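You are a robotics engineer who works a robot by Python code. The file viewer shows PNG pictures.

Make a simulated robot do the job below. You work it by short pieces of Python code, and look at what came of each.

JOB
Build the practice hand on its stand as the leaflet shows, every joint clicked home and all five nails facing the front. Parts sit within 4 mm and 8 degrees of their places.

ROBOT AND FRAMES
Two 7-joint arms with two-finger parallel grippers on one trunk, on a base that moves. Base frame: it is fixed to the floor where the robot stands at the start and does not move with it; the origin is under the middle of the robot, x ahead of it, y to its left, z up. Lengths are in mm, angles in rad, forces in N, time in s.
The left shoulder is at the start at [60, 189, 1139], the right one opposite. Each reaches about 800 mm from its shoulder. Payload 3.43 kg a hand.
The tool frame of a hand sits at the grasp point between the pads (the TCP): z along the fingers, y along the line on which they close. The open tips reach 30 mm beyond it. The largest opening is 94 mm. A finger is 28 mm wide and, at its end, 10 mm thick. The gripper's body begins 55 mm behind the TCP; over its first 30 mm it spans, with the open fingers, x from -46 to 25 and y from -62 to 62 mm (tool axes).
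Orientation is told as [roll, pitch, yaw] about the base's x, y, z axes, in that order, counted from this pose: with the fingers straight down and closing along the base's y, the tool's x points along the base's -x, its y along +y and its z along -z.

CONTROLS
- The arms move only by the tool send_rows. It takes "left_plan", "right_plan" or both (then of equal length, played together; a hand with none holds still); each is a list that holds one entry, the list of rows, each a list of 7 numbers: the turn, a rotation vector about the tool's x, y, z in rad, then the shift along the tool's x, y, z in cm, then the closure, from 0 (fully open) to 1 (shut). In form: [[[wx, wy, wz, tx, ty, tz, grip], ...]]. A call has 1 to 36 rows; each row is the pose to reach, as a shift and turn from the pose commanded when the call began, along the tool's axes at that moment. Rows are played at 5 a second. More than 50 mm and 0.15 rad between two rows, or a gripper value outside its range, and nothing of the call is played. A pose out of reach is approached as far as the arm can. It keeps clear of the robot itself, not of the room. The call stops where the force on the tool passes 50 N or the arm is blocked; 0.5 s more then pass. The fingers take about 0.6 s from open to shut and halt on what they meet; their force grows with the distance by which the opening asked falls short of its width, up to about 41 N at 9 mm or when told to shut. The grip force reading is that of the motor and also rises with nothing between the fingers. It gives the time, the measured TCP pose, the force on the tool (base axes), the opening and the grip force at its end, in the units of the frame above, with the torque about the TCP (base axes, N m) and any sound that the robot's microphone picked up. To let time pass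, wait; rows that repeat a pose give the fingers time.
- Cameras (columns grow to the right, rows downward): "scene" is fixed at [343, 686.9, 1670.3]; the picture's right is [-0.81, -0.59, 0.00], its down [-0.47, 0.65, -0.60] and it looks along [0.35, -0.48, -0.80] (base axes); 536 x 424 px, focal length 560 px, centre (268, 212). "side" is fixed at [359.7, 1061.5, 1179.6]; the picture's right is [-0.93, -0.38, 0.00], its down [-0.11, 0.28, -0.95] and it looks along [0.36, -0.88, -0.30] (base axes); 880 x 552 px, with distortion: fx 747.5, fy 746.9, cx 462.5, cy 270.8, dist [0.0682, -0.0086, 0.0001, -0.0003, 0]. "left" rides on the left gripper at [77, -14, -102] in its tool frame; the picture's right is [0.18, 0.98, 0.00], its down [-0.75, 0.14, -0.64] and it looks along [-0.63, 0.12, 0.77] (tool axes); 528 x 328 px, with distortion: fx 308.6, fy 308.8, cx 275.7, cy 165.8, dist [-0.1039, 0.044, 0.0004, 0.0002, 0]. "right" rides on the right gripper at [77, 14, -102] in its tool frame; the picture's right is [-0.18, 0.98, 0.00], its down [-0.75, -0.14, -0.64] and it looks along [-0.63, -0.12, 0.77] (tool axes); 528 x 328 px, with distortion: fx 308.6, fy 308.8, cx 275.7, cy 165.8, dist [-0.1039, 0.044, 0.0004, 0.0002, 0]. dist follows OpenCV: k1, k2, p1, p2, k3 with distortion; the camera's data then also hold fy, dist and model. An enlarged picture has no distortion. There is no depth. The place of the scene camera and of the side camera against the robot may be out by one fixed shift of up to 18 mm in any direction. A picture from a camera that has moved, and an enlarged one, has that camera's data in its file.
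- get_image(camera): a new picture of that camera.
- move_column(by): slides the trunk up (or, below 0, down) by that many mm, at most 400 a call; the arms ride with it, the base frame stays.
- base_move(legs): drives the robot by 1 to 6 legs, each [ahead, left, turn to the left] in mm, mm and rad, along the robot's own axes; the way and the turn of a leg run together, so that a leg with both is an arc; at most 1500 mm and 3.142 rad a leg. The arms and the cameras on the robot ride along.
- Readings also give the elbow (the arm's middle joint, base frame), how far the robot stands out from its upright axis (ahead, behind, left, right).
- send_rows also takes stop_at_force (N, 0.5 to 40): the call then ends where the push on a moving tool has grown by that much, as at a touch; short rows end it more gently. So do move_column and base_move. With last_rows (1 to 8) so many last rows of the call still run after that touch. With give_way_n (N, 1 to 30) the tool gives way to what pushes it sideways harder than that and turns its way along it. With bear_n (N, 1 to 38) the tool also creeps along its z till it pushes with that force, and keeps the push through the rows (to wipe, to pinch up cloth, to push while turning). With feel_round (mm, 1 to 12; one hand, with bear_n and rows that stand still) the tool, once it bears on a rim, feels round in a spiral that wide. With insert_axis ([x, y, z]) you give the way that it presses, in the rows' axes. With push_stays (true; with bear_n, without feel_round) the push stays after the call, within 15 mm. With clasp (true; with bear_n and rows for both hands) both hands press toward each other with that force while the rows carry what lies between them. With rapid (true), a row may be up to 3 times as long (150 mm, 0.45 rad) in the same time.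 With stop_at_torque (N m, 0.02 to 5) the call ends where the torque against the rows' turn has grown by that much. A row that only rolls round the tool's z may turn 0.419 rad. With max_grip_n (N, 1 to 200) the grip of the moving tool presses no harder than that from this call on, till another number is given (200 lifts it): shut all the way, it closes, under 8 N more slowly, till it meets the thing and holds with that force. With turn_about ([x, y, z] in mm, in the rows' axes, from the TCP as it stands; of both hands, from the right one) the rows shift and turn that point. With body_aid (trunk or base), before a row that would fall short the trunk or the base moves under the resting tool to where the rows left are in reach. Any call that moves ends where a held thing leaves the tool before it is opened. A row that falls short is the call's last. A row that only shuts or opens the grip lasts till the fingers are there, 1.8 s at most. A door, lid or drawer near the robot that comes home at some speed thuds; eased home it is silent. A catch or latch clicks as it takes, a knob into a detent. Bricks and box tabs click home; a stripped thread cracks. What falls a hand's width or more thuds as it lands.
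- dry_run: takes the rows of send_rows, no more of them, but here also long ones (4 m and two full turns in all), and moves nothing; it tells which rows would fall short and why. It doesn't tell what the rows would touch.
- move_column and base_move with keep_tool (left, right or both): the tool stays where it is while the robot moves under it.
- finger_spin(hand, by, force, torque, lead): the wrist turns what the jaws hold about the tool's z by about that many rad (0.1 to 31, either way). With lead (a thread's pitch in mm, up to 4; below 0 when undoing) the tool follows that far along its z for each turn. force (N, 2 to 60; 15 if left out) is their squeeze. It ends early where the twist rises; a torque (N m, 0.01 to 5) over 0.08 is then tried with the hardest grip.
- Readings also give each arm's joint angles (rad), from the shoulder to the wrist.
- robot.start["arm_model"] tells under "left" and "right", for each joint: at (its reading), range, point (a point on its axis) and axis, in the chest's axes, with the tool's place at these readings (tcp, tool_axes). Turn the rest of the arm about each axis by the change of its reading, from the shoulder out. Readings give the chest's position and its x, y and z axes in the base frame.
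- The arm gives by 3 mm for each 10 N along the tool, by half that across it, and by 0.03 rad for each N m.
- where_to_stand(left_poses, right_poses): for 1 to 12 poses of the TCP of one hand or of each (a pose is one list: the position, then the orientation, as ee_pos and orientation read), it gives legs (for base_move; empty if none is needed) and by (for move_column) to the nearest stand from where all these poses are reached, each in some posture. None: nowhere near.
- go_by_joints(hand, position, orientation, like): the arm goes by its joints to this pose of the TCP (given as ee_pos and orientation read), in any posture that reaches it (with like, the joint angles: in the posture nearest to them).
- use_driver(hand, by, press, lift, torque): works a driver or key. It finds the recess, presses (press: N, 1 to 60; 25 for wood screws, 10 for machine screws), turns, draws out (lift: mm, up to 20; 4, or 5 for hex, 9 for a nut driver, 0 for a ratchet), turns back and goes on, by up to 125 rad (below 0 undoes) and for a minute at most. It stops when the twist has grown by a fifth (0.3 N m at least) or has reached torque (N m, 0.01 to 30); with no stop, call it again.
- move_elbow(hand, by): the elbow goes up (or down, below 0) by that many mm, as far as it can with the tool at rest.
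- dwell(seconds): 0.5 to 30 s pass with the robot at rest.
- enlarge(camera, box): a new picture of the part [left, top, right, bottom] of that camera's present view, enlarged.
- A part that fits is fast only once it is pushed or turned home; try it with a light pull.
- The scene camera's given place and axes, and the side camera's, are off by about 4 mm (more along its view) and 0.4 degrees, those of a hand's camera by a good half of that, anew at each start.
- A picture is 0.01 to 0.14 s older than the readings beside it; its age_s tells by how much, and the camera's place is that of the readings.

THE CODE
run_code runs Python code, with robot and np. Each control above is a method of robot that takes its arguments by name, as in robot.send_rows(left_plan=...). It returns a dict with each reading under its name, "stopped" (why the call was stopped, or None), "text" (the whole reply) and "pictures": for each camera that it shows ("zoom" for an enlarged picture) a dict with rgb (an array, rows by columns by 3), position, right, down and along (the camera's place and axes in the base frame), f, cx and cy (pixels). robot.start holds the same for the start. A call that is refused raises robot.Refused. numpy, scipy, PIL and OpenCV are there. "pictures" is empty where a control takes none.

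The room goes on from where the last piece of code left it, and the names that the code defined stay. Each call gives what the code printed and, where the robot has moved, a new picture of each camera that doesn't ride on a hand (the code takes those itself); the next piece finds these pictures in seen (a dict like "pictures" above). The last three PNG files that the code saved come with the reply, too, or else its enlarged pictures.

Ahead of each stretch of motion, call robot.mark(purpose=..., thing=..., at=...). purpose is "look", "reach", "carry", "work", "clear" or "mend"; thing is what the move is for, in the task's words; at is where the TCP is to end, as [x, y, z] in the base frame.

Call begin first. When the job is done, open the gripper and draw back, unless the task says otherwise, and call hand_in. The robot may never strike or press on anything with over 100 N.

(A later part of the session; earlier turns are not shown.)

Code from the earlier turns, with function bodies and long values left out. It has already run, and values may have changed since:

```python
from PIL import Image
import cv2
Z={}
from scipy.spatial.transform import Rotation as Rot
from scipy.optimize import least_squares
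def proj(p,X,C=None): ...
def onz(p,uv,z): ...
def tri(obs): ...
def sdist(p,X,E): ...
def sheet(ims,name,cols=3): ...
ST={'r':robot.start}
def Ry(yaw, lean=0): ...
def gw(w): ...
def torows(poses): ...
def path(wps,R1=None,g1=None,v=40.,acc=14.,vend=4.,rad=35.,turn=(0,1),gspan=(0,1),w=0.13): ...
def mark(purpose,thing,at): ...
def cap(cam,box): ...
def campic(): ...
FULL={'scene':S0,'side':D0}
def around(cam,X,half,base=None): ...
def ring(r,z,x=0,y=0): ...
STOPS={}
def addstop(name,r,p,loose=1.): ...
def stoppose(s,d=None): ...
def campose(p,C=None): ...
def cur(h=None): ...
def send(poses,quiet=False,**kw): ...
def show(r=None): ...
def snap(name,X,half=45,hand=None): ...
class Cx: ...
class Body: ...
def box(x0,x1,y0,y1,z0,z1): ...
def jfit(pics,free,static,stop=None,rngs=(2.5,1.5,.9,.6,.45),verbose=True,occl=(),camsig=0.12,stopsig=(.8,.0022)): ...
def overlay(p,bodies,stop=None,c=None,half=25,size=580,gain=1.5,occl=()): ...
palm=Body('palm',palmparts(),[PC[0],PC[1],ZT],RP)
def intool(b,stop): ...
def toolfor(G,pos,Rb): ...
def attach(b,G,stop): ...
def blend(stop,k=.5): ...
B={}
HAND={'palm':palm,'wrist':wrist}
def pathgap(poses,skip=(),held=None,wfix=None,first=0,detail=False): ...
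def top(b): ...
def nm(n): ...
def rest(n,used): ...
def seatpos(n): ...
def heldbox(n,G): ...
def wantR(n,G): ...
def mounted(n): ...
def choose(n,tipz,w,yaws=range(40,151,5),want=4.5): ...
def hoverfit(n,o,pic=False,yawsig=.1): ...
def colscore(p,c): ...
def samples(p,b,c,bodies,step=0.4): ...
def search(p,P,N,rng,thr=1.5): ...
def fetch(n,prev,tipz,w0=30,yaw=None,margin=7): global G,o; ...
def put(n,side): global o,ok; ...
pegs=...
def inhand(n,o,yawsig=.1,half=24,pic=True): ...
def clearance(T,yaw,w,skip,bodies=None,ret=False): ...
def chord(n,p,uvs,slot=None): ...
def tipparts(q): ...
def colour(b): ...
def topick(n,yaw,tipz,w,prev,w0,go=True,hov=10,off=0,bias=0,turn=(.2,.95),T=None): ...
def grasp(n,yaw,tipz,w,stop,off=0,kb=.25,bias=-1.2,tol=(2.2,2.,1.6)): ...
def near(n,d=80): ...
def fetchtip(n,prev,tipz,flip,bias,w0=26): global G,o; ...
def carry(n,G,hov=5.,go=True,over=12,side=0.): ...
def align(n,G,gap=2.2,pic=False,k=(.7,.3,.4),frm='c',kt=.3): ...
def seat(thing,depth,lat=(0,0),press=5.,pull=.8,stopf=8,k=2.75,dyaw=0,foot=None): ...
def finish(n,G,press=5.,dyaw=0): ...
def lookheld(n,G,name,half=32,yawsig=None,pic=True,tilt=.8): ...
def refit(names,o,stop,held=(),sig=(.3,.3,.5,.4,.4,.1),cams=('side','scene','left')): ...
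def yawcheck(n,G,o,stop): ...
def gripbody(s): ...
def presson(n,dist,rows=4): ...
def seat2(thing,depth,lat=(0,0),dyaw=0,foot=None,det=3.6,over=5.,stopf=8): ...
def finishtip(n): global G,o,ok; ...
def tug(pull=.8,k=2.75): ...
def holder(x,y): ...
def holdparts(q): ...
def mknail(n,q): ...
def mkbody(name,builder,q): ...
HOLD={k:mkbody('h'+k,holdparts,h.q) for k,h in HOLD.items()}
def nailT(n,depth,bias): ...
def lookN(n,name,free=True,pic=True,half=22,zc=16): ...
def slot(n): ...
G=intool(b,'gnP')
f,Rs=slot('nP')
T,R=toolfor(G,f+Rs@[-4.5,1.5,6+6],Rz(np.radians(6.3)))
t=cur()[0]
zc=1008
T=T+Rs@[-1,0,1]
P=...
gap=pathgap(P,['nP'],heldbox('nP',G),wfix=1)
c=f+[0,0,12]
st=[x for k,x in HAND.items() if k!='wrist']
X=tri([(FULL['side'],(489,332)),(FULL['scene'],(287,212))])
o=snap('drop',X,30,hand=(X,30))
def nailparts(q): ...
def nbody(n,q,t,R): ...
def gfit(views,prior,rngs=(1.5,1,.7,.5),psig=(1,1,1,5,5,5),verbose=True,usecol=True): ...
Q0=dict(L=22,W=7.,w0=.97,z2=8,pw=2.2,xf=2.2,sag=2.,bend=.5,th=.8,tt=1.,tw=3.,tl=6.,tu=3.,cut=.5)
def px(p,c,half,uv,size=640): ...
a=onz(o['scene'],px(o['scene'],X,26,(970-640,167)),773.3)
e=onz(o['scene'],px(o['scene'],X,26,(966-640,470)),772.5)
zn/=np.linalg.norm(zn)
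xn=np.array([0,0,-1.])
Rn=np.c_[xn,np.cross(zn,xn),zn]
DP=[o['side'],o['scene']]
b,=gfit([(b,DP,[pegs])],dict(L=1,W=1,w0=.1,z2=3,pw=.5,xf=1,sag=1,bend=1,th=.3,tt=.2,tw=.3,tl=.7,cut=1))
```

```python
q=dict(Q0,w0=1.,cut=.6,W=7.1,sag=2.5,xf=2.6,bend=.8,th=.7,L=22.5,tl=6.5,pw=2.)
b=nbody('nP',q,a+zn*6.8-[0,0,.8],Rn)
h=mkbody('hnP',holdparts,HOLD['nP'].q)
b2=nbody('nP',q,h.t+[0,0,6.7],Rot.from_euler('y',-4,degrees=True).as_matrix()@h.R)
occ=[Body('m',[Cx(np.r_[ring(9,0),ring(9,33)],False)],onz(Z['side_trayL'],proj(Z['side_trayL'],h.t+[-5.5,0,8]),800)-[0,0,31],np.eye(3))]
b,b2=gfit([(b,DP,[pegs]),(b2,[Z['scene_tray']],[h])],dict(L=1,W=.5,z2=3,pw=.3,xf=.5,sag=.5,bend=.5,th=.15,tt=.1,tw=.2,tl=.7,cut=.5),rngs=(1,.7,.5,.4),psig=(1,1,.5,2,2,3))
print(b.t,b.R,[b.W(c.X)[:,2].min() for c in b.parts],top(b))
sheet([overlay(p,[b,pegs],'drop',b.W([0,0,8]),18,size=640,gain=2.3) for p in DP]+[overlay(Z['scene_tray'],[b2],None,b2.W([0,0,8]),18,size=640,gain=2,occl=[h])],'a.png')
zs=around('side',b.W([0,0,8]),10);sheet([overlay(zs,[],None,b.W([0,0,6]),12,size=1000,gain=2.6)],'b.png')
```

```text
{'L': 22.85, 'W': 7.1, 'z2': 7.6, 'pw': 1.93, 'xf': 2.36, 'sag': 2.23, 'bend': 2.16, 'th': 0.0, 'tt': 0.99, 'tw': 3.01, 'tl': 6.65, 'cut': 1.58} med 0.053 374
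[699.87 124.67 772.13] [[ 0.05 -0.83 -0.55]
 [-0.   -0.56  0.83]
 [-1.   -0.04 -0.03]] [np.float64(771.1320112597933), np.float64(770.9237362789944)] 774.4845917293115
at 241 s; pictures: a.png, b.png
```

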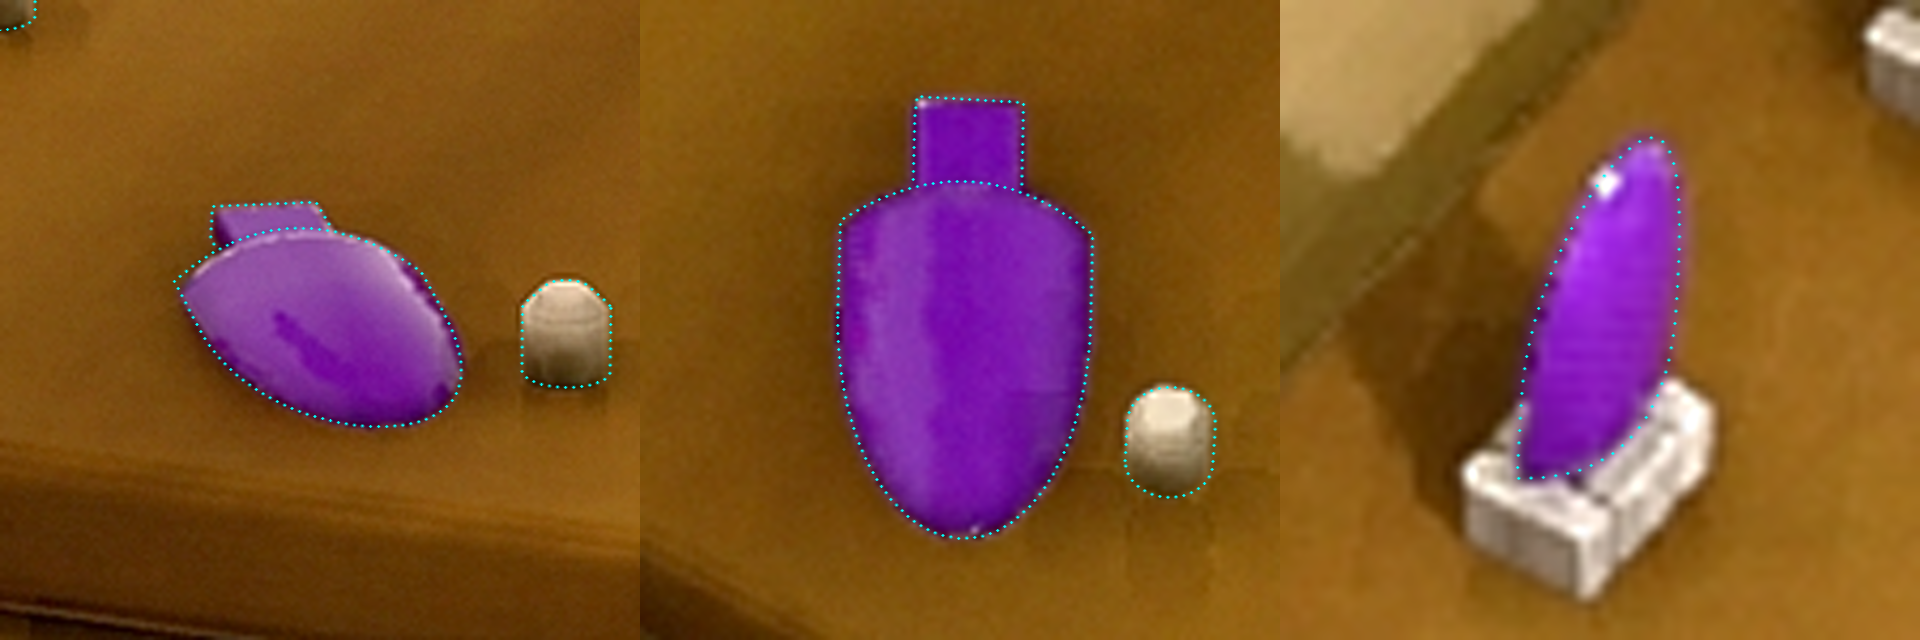

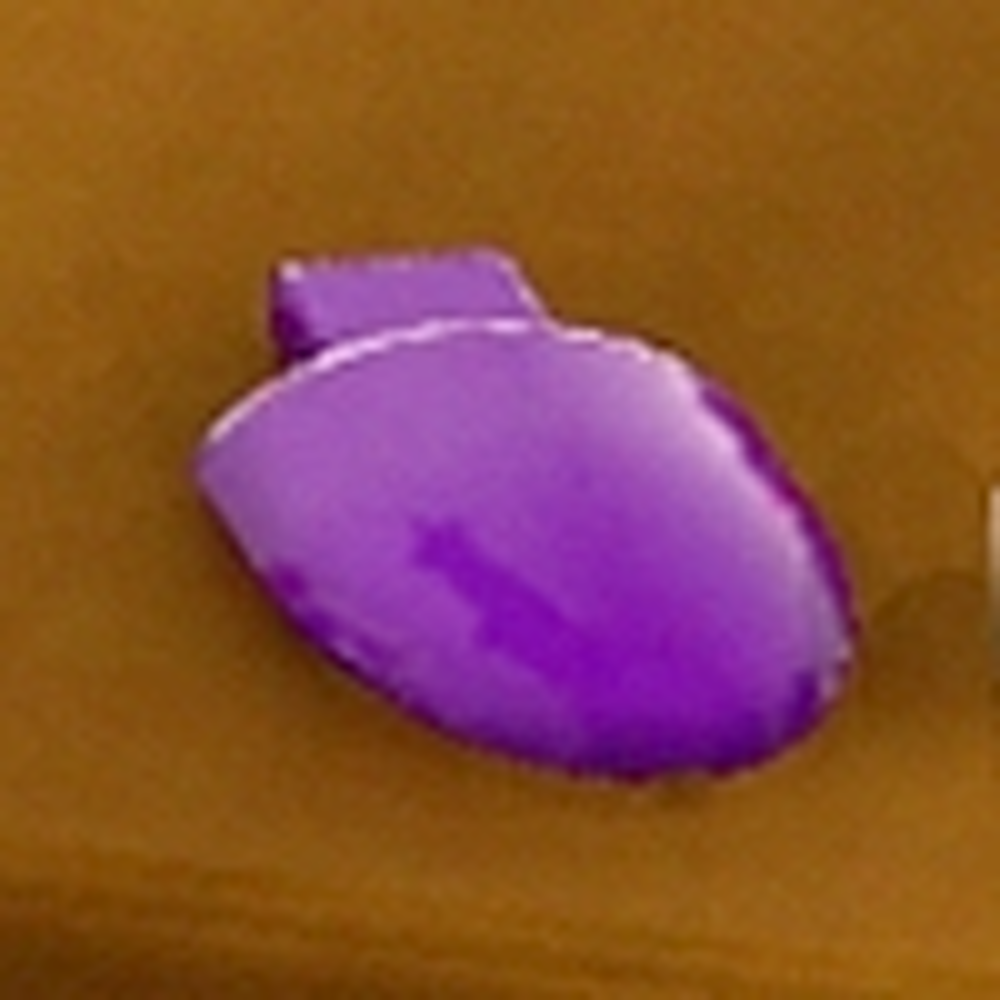

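```python
NPLY=b;B['nP']=b;QN=dict(b.q);QN.update(th=.5,sag=2.0,bend=1.9,xf=2.36)
NW={'nY':6.25,'nR':6.05,'nG':5.95,'nB':5.4}
for k in NW:
    h=HOLD[k];q=dict(QN,W=NW[k],sag=2.0*NW[k]/7.1,cut=1.4);x=nbody(k,q,h.t+[0,0,6.65],h.R.copy());a_={'nY':-11}.get(k,-5)
    Q=Rot.from_euler('y',a_,degrees=True).as_matrix();pv=x.W([0,0,-3]);x.R=Q@x.R;x.t=pv+Q@(x.t-pv);B[k]=x
NTOP=800.7
def nailT(n,depth,bias): return HOLD[n].W([-.3,0,0])+[0,0,NTOP-HOLD[n].t[2]-depth+30]-Ry(-88.2)[:,0]*bias
n='nB';T=nailT(n,11.5,4.5);Th=np.r_[T[:2],NTOP+6+30];t=cur()[0]
P=path([Th+[0,-4,30],Th],Ry(-88.2),gw(19),v=26,acc=9,vend=2.,rad=25,gspan=(0,.5));print(pathgap(P))
mark('reach',nm(n),T);send(P);o=lookN(n,'k'+n);KP={n:o}
```

```text
gaps 68.8nG 61.2nG 49.7nG 35.0nB 21.5nB 12.7nB 9.3nB
9.3
t 243.1 pos [794.9, 90.0, 838.6] ori [  0.4   -0.52 -88.06] F [-0.3, -0.8, 0.4]  T [-0.01, 0.01, 0.03] w 18.9 gf 0.1 stop None
    cmd [793.92  90.18 836.7 ] [  0.    0.  -88.2]
nB at [793.21  94.24 777.97] tilt(rx,ry) [ 1.1  -3.63] yaw -5.83 sd [0.09 0.21 0.15] [1.43 0.31 0.83]
tool [795.5   88.88 838.78] [  0.46  -0.59 -88.13] d [ 0.67 -0.43  0.63] sd [0.16 0.14 0.22]
  left:hnB(192,0.08) left:hnG(61,0.08) left:hnP(24,0.18) left:hnR(48,0.08) left:nB(153,0.12) left:pegs(111,0.10) scene:hnG(45,0.11) scene:hnP(94,0.12) scene:hnY(83,0.13) scene:nB(9,0.28) scene:pegs(129,0.13) camoff [ 0.02  0.04 -0.04 -0.06 -0.19 -0.13]
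at 243 s; pictures: scene, side, a.png
```

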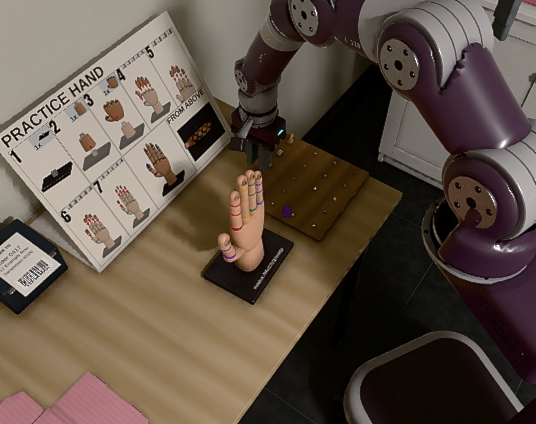

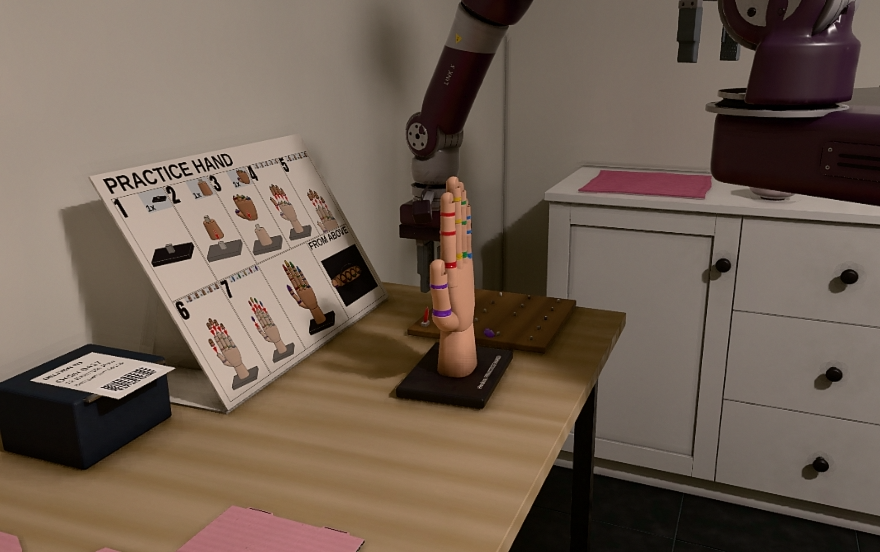

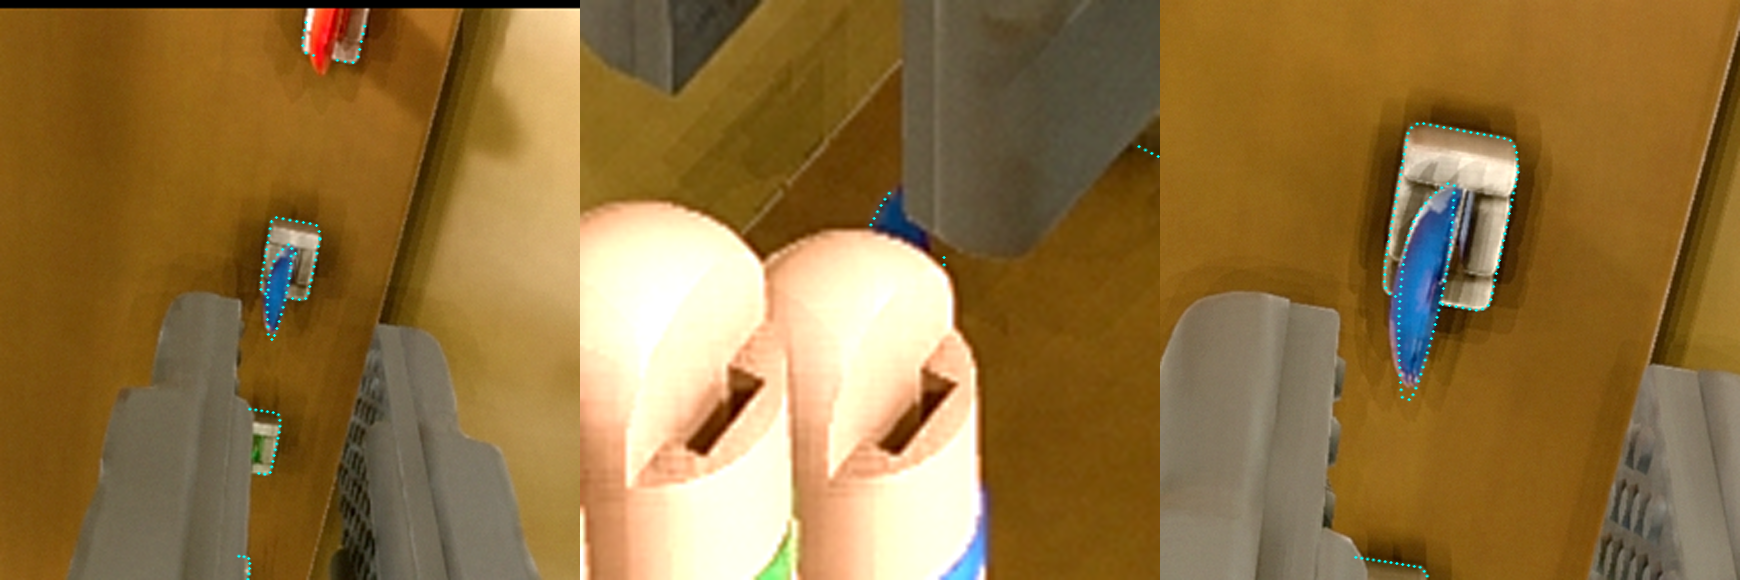

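```python
blend('knB',.25);T=nailT(n,11.5,4.5)+[-.3,0,0];R1=Ry(-88.2);mark('reach',nm(n),T)
P=path([T],R1,None,v=7,acc=3,vend=1.0);print(len(P));send(P)
o=lookN(n,'d'+n,free=False);print(T)
```

```text
err [ 1.58 -1.31  2.08] [-0.58 -0.48  0.08]
5
t 244.4 pos [794.2, 91.3, 819.2] ori [ -0.11  -0.11 -88.06] F [0.7, 0.3, -0.1]  T [-0.01, 0.01, -0.02] w 18.9 gf 0.1 stop None
    cmd [793.62  90.18 819.2 ] [  0.    0.  -88.2]
tool [794.24  90.05 819.06] [  0.02  -0.13 -88.14] d [ 0.48 -0.68 -0.24] sd [0.13 0.12 0.21]
  left:hnB(189,0.08) left:hnG(65,0.08) left:hnP(25,0.05) left:hnR(78,0.09) left:pegs(107,0.09) scene:hnP(30,0.11) scene:hnY(49,0.16) scene:pegs(131,0.12) camoff [ 0.02  0.06 -0.04 -0.07 -0.18 -0.05]
[793.62  90.18 819.2 ]
at 244 s; pictures: scene, side, a.png
```

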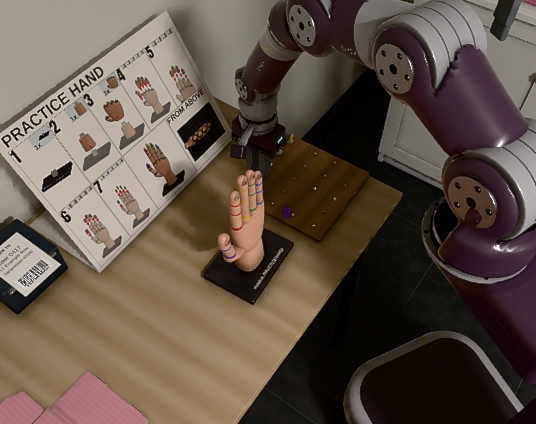

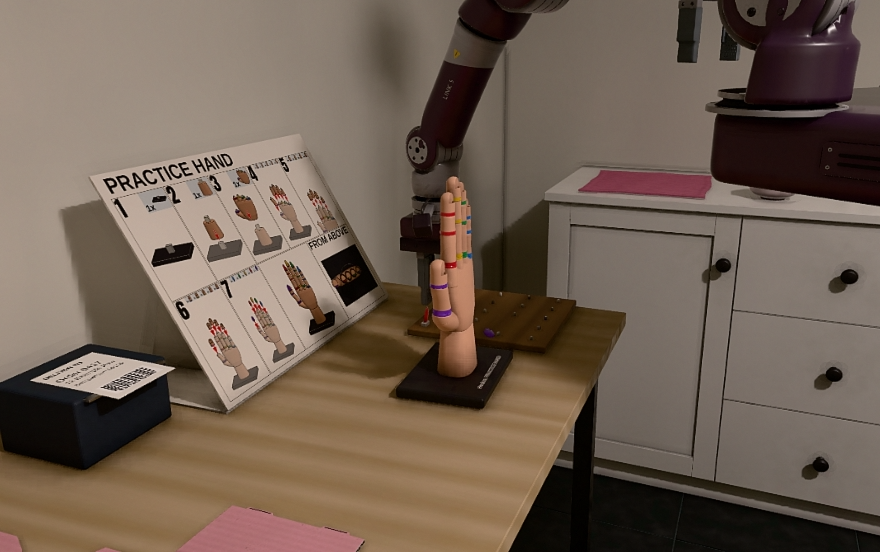

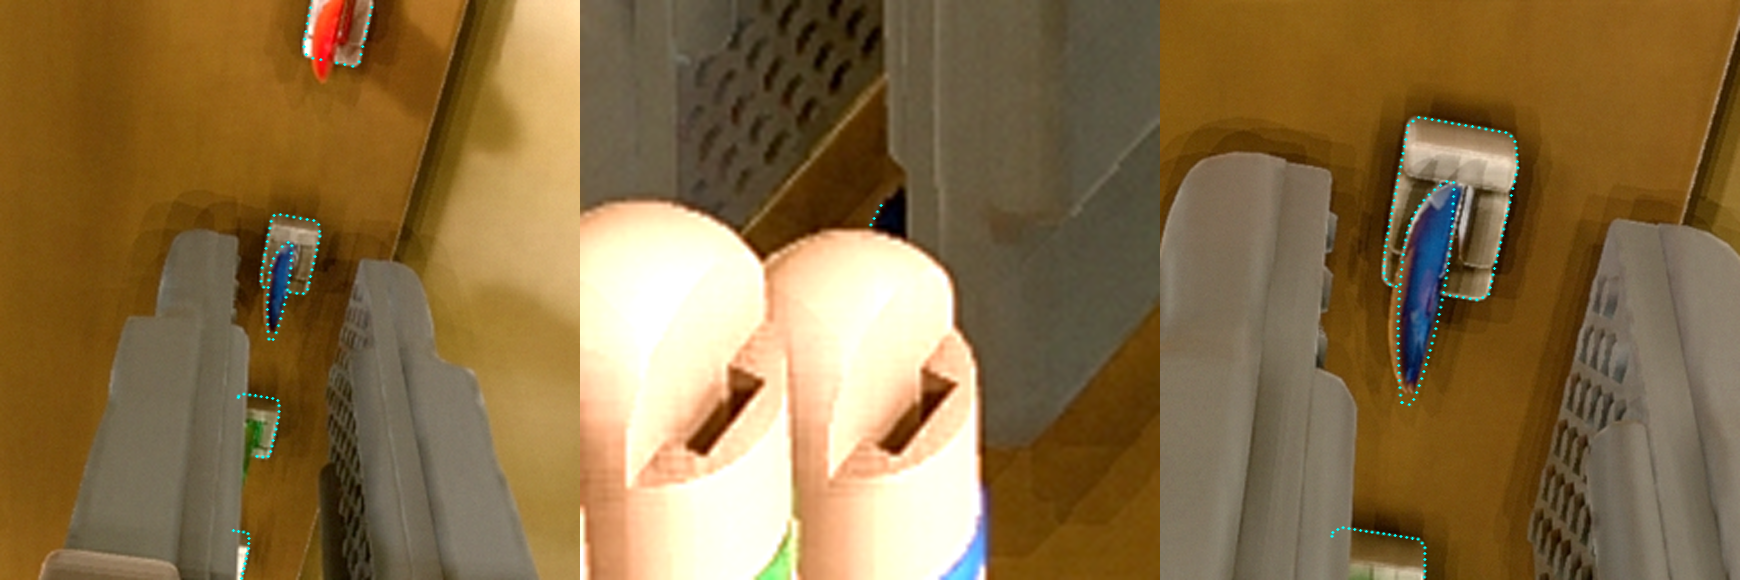

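```python
t,R=cur();send([(t-[.4,0,0],R,gw(9)),(t-[.4,0,0],R,1.0)]+[(t-[.4,0,0],R,1.0)],max_grip_n=7)
b=B[n];h=HOLD[n];b.R=h.R.copy();b.t=h.t+[0,0,6.65]
o=lookN(n,'g'+n,free=False,half=16,zc=12);print(ST['r']['text'][:400])
```

```text
t 246.4 pos [794.2, 90.6, 818.8] ori [ -0.06  -0.11 -88.18] F [-0.2, 0.6, -0.1] [-0.33, -0.21, 0.65] T [0.01, 0.02, -0.01] w 2.4 gf 9.2 stop None
    cmd [793.22  90.18 819.2 ] [  0.    0.  -88.2]
tool [793.43  89.95 819.52] [ -0.01  -0.19 -88.2 ] d [-0.59  0.46  0.55] sd [0.14 0.14 0.26]
  left:hnB(84,0.05) left:hnR(78,0.10) left:pegs(111,0.09) scene:hnG(41,0.11) scene:hnP(27,0.10) scene:hnY(37,0.12) scene:pegs(132,0.12) camoff [ 0.03  0.05 -0.02 -0.05 -0.2  -0.06]
time: 246.4
left_ee_pos: [794.2, 90.6, 818.8]
left_orientation: [-0.001, -0.002, -1.539]
left_wrist_force: [-0.2, 0.6, -0.1]
left_mean force: [-0.33, -0.21, 0.65]
left_torque: [0.01, 0.02, -0.01]
left_gripper_width: 2.4
left_finger_force: 9.2
left_joint angles: [0.197, 1.073, 0.527, 1.035, 0.005, 0.506, -1.227]
left_elbow: [637.0, 140.1, 1243.7]
right_ee_pos: [455.0, -152.0, 1165.5]
right_orientat
at 246 s; pictures: scene, side, a.png
```

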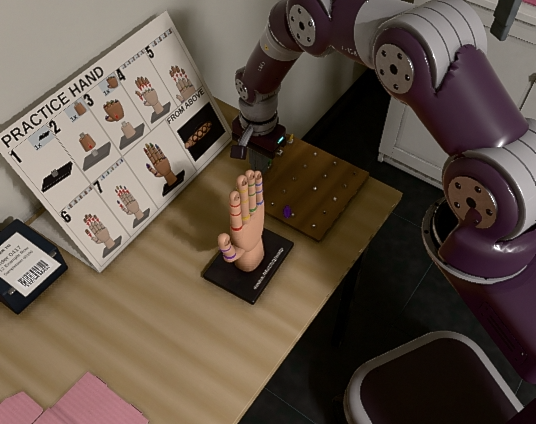

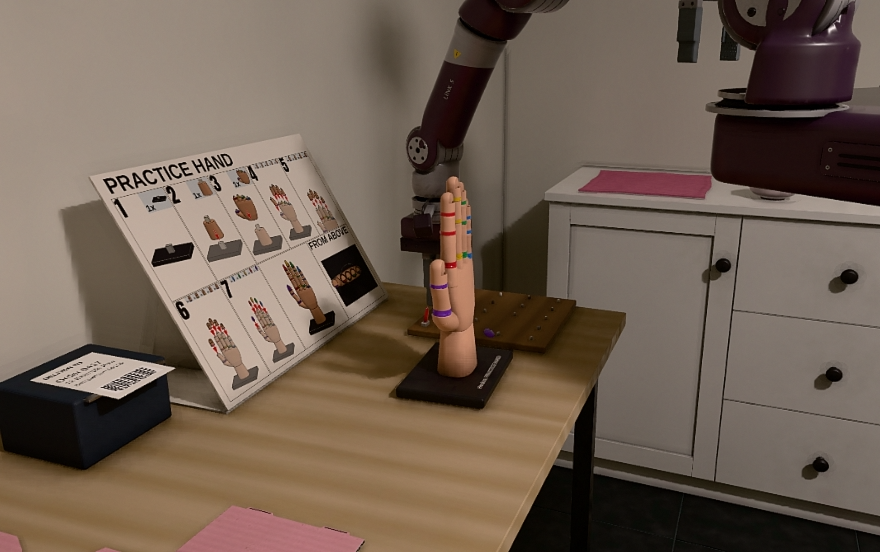

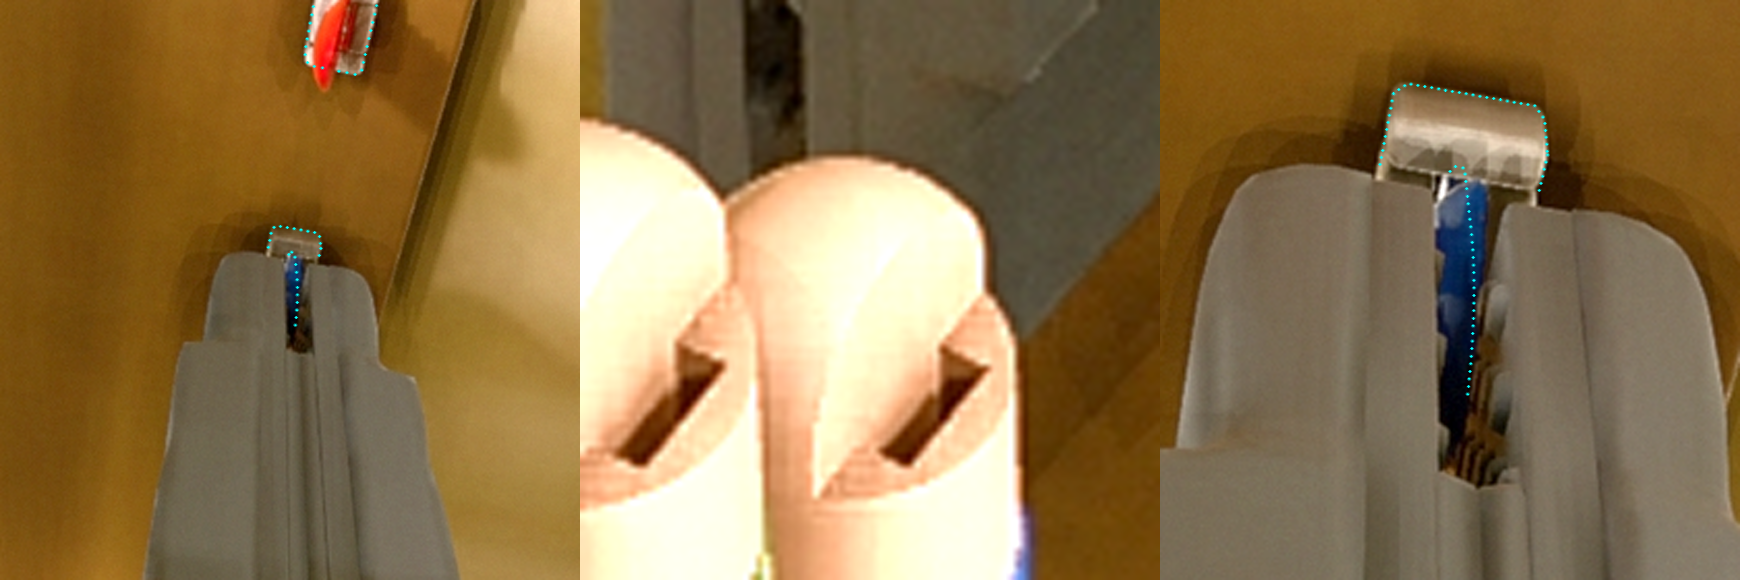

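```python
def inpad():
    p=campic();c=cur()[0]+cur()[1]@[4,0,34];z=cap('left',INBOX);return z
p=o['full'];u=proj(p,stoppose(STOPS['gnB'])[0]+stoppose(STOPS['gnB'])[1]@[6,0,36]);INBOX=[u[0]-44,u[1]-27,u[0]+44,u[1]+27];print(INBOX)
z0=inpad();t,R=cur();mark('carry',nm(n),t+[0,0,4]);send([(t+[0,0,d],R,1.0) for d in(1.5,3,4)])
z1=inpad();r=robot.dwell(seconds=1.5);ST['r']=r;show(r);z2=inpad()
up=lambda z:cv2.resize(np.clip(np.asarray(z['rgb']).astype(float)*2,0,255).astype(np.uint8)[:,164:364],None,fx=3,fy=3,interpolation=cv2.INTER_CUBIC)
sheet([up(z) for z in(z0,z1,z2)],'a.png')
```

```text
[np.float64(234.0108542691703), np.float64(73.36364620485287), np.float64(322.0108542691703), np.float64(127.36364620485287)]
t 247.4 pos [793.0, 89.9, 822.3] ori [  0.06  -0.23 -88.18] F [0.2, -0.5, -0.1]  T [0.01, -0.03, 0.02] w 2.4 gf 9.3 stop None
    cmd [793.22  90.18 823.2 ] [  0.    0.  -88.2]
t 248.9 pos [792.7, 90.1, 821.9] ori [ -0.06  -0.11 -88.18] F [0.1, 0.1, 1.0] [-0.04, -0.13, 0.07] T [-0.02, 0.01, 0.03] w 2.4 gf 9.5 stop None
at 249 s; pictures: scene, side, a.png
```

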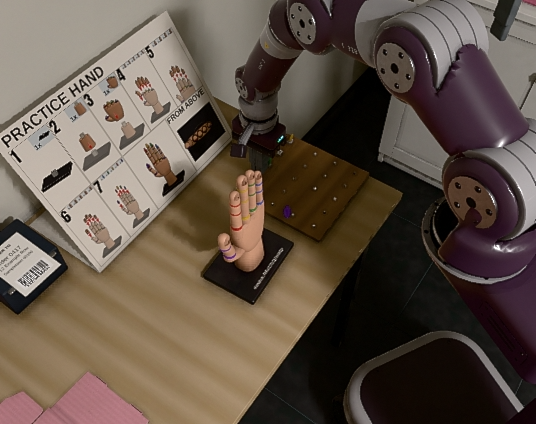

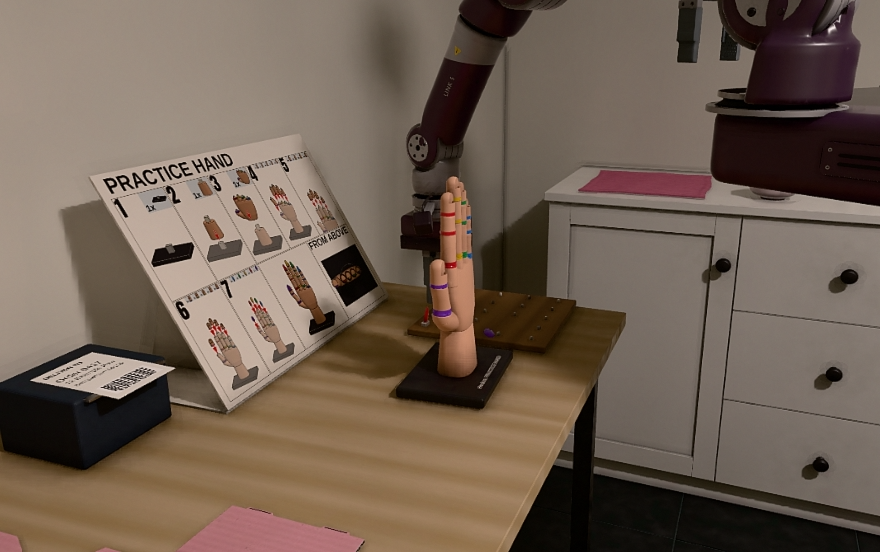

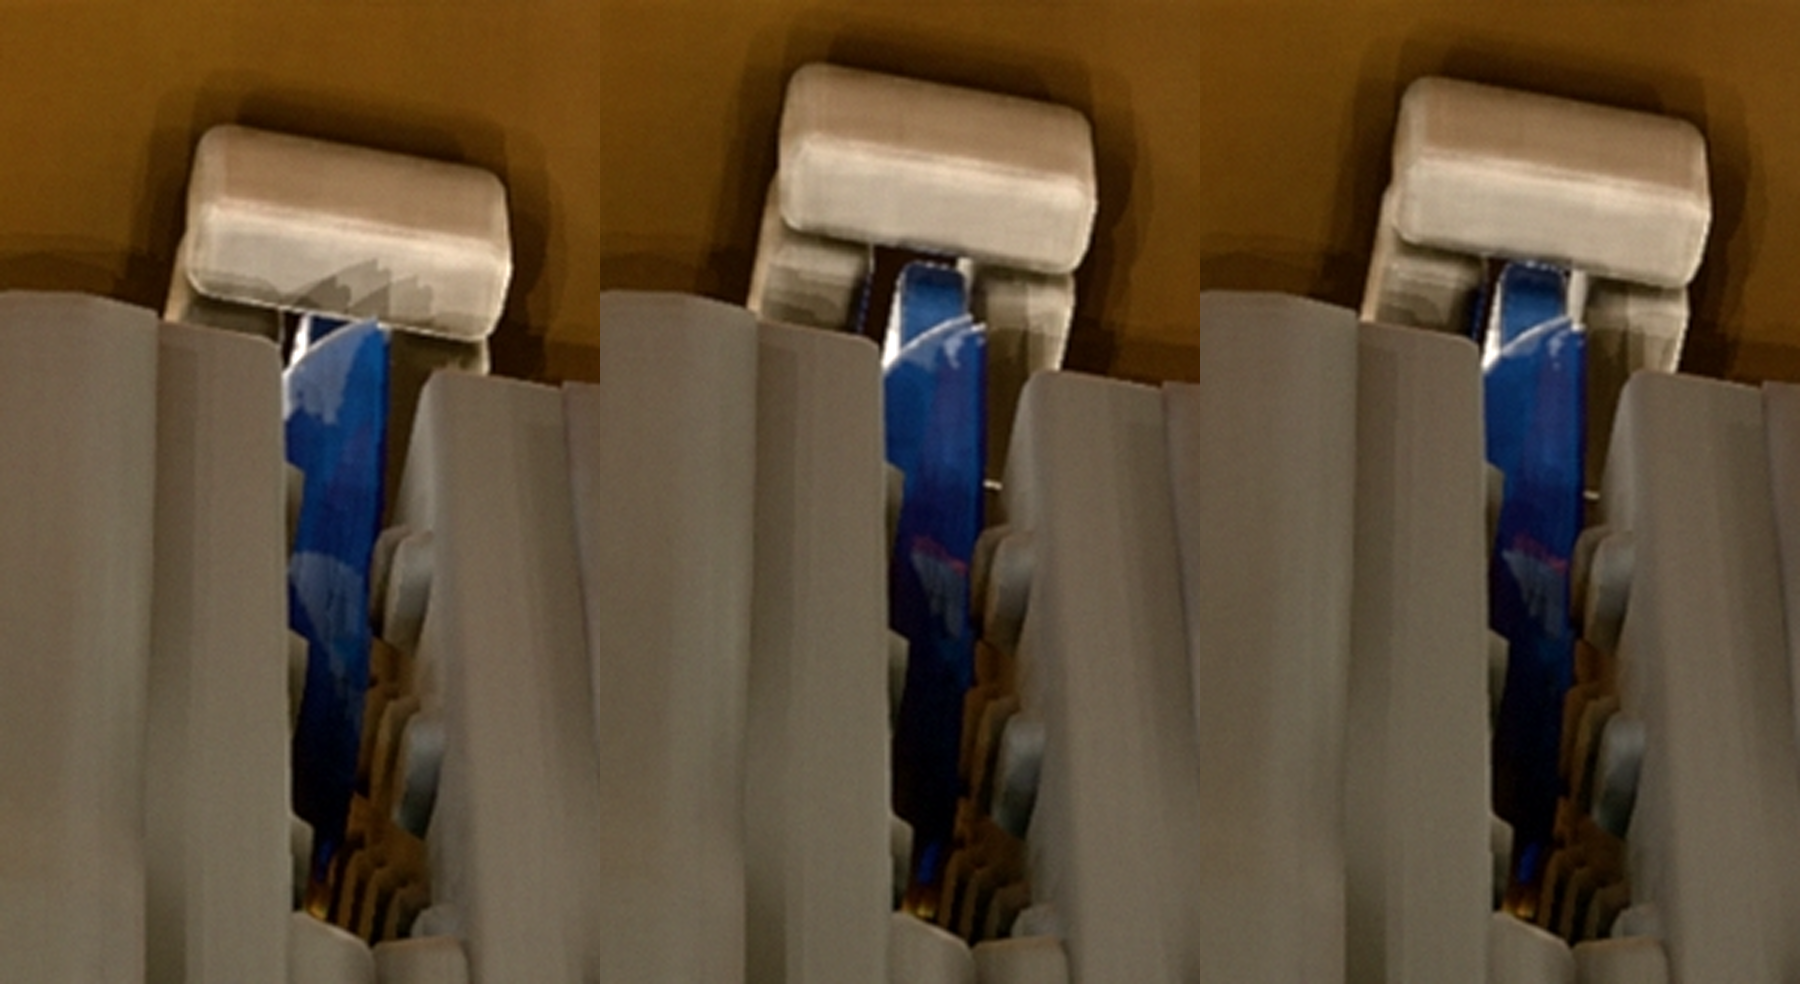

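```python
def slot(n):
    b=HAND['t'+n[1]];return b.W([-b.q['dc']-1.15,0,b.q['zl']]),b.R
def fitinpad(n,name,z,sig=(.5,.3,.3,1.5,3,2)):
    b=B[n];z['stop']=name;jfit([z],[(b,list(sig))],[],None,rngs=(1.2,.8,.5,.35),camsig=.02)
G=intool(B[n],'gnB');print(G[0]);p=campic();addstop('lnB',ST['r'],p);attach(B[n],G,'lnB');fitinpad(n,'lnB',z2);G=intool(B[n],'lnB');print(G[0],np.degrees(Rot.from_matrix(B[n].R).as_rotvec()))
sheet([overlay(z2,[B[n]],'lnB',B[n].W([0,2,4]),9,size=700,gain=2)],'a.png')
```

```text
[ 4.86  0.8  41.54]
nB at [793.16  95.8  781.06] tilt(rx,ry) [-1.42  0.42] yaw 1.10 sd [0.1  0.19 0.28] [1.18 0.28 1.18]
  left:nB(64,0.12) camoff [ 0. -0.]
[ 5.33  0.99 41.77] [-1.42  0.43  1.1 ]
at 249 s; pictures: a.png
```

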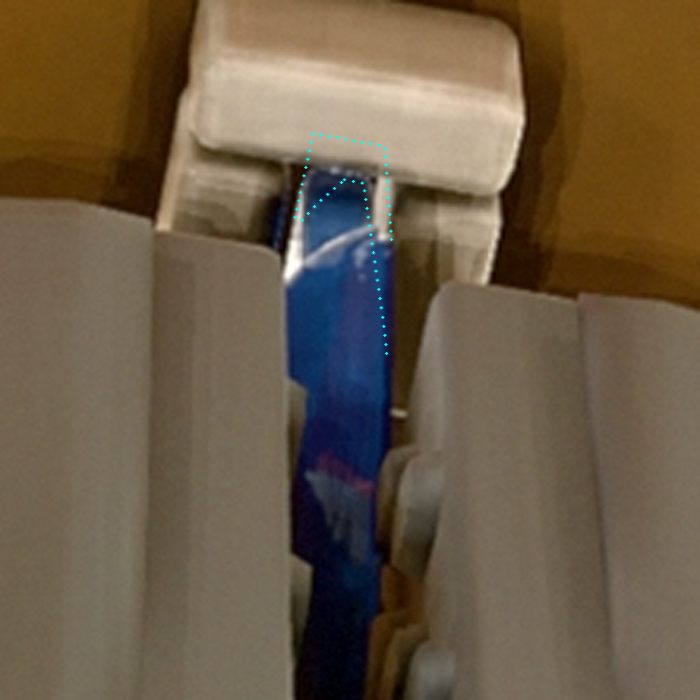

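```python
b=B[n];b.R=h.R.copy();b.t=h.t+[0,0,6.65];G=intool(b,'gnB');attach(b,G,'lnB')
def carryN(n,G,side=-1.5,front=4.5,up=6.,go=True):
    f,Rs=slot(n);T,R=toolfor(G,f+Rs@[-front,side,6.65+up],Rs);t=cur()[0]
    ylim=(f-palm.t)@palm.R[:,1]+13
    X=np.concatenate([x.W(c.X) for x in HAND.values() for c in x.parts]);ht=X[(X-palm.t)@palm.R[:,1]<ylim-6,2].max()
    zc=max(ht+10+G[0][2]+6.65,T[2]+18);y1=min(188.,T[1]-35)
    P=path([t+[0,0,75],[T[0]+6,y1,zc+2],[T[0]-1,T[1]+side,zc+2],T],R,1.0,v=34,acc=8,vend=2.,rad=[40,35,16],turn=(.1,.7))
    gap=pathgap(P,[n],heldbox(n,G),wfix=2.5);print(len(P),gap)
    if not go or gap<2.5 or len(P)>36: print('not run');return
    rr=robot.dry_run(left_plan=[torows(P)])['text']
    if 'every row' not in rr: print(rr);return
    mark('carry',nm(n),T+Rs@[front,-side,-6.65-up]);r=send(P)
    if r['stopped']: return
    return lookN2(n,G,'c'+n,fit=False)
def lookN2(n,G,name,fit=True,sig=(.5,.5,.4,1.5,1.5,1.),pic=True,half=15):
    b=B[n];f,Rs=slot(n);c=f+[0,0,10];o=snap(name,c,40,hand=(c,50));o['zoom']=around('left',c,16,o['full']);o['zoom']['stop']=name;attach(b,G,name)
    st=[x for k,x in HAND.items() if k!='wrist']
    jfit([o['left']],[],st,name,occl=[b],rngs=(2.5,1.5,.8),verbose=False,stopsig=(.9,.0016));attach(b,G,name)
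    if fit: jfit([o[k] for k in('side','scene','left','zoom')],[(b,list(sig))],st,name,rngs=(1.2,.9,.6,.45,.35));print('in tool',intool(b,name)[0],'was',G[0])
    blend(name,0);print('tab end - slot mouth',Rs.T@(b.W([0,0,-b.q['tl']])-f),'tilt',np.degrees(Rot.from_matrix(Rs.T@b.R).as_rotvec()))
    if pic: sheet([overlay(o[k],[b,HAND['t'+n[1]]],name,b.W([0,0,1])*.7+f*.3,half,size=640,occl=[x for x in st if x.name!='t'+n[1]],gain=1.9) for k in('side','scene','zoom')],'a.png')
    return o
o=carryN(n,G)
```

```text
gaps 17.0nG 18.7nG 25.8nG 37.6nR 48.7tB 42.7tB 38.1tG 41.7tG 49.0tB 37.9tB 27.2tB 19.3tB 11.1tB 5.0tB 4.6tB
15 4.6
t 252.3 pos [682.6, 222.0, 1029.2] ori [ -0.17  -0.57 -85.08] F [0.0, -0.4, 0.1]  T [-0.02, 0.02, -0.01] w 2.4 gf 9.3 stop None
    cmd [ 684.06  223.13 1030.3 ] [ -0.27  -0.25 -84.86]
err [-1.41 -0.17 -1.84] [-0.29 -0.36 -0.06]
tab end - slot mouth [-5.63 -1.81  4.14] tilt [-0.32 -0.33 -0.06]
at 252 s; pictures: scene, side, a.png
```

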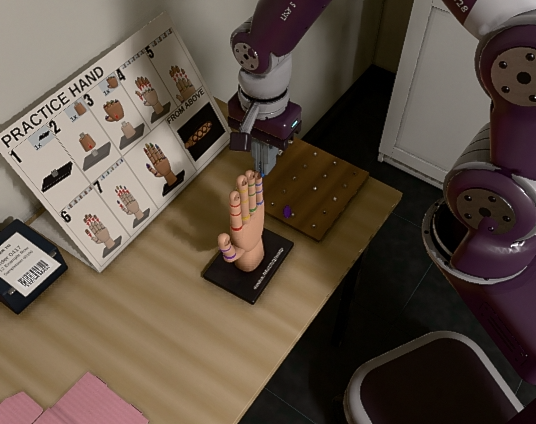

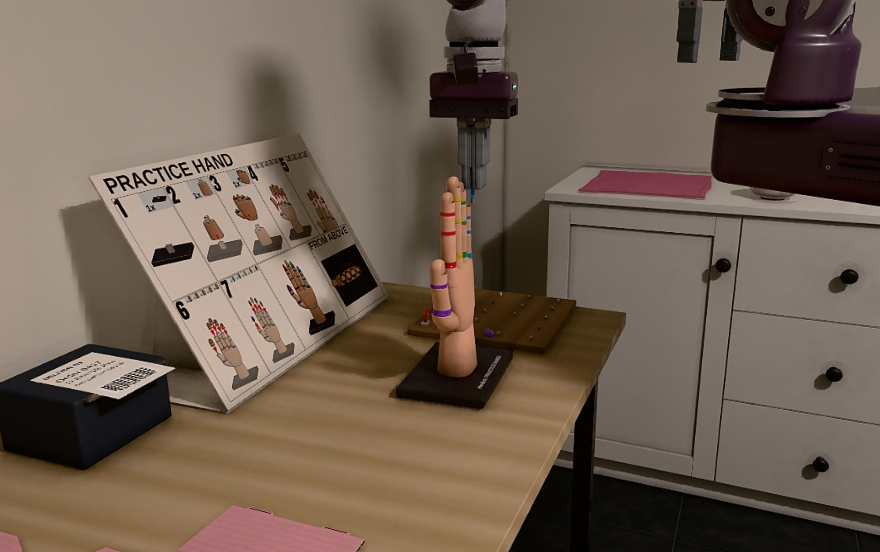

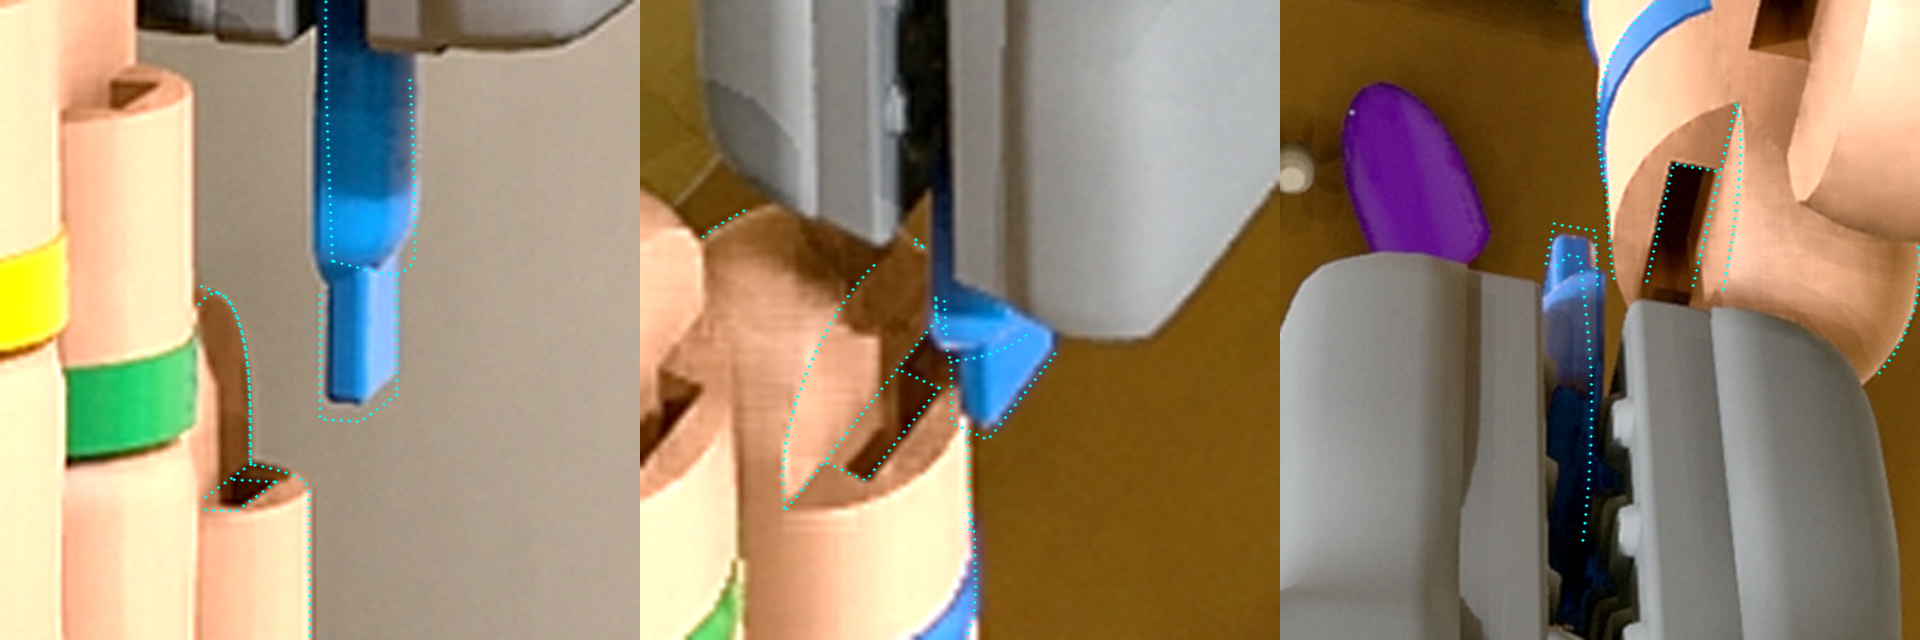

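```python
st=[x for k,x in HAND.items() if k!='wrist']
jfit([o[k] for k in('side','scene','left','zoom')],[],st,'cnB',occl=[B[n]],rngs=(1,.6,.4))
o['z2']=cap('left',INBOX);o['z2']['stop']='cnB'
b=B[n];b.q.update(xf=2.0,sag=1.7,th=.6)
b,=gfit([(b,[o['side'],o['scene'],o['z2']],st)],dict(W=.5,xf=.7,sag=.5,bend=.7,th=.3,tt=.3,tw=.4,tl=.7,cut=.7),rngs=(1.2,.8,.6,.4,.3),psig=(1,1,1,3,3,2))
B[n]=b;f,Rs=slot(n);print('tab end - slot mouth',Rs.T@(b.W([0,0,-b.q['tl']])-f),'tilt',np.degrees(Rot.from_matrix(Rs.T@b.R).as_rotvec()),intool(b,'cnB')[0])
sheet([overlay(o[k],[b,HAND['tB']],'cnB',b.W([0,0,0]),11,size=640,occl=[x for x in st if x.name!='tB'],gain=1.7) for k in('side','scene','z2')],'a.png')
zz=around('left',f,8,o['full']);zz['stop']='cnB'
sheet([overlay(p,bs,'cnB',f,7,size=640,occl=[b],gain=1.7) for bs in([],[HAND['tB']]) for p in(o['side'],o['scene'],zz)],'b.png')
```

```text
tool [ 682.66  222.91 1028.46] [  0.06  -0.58 -84.88] d [ 0.53  0.66 -0.24] sd [0.12 0.12 0.24]
  left:mB(67,0.09) left:mG(46,0.05) left:mY(10,0.15) left:pB(43,0.25) left:pG(40,0.21) left:palm(117,0.08) left:tB(250,0.08) left:tG(369,0.09) left:tY(214,0.08) scene:mB(64,0.07) scene:mG(68,0.06) scene:mR(36,0.04) scene:mY(84,0.09) scene:pB(61,0.12) scene:pG(55,0.04) scene:pY(37,0.03) scene:palm(47,0.08) scene:tB(158,0.10) scene:tG(231,0.09) scene:tR(226,0.14) scene:tY(274,0.09) side:mB(58,0.05) side:mG(71,0.06) side:mR(147,0.07) side:mY(79,0.02) side:pB(32,0.04) side:pG(59,0.02) side:pR(52,0.03) side:pY(61,0.07) side:tB(129,0.04) side:tG(152,0.06) side:tR(262,0.16) side:tY(239,0.05) camoff [ 0.01  0.03  0.07  0.01 -0.02  0.04  0.   -0.04]
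{'W': 5.52, 'xf': 1.6, 'sag': 0.75, 'bend': 1.4, 'th': 1.61, 'tt': 0.94, 'tw': 2.78, 'tl': 6.84, 'cut': -0.35} med 0.062 179
tab end - slot mouth [-5.8  -1.71  5.06] tilt [-2.33 -2.03  0.97] [ 5.25  0.43 40.43]
at 252 s; pictures: a.png, b.png
```

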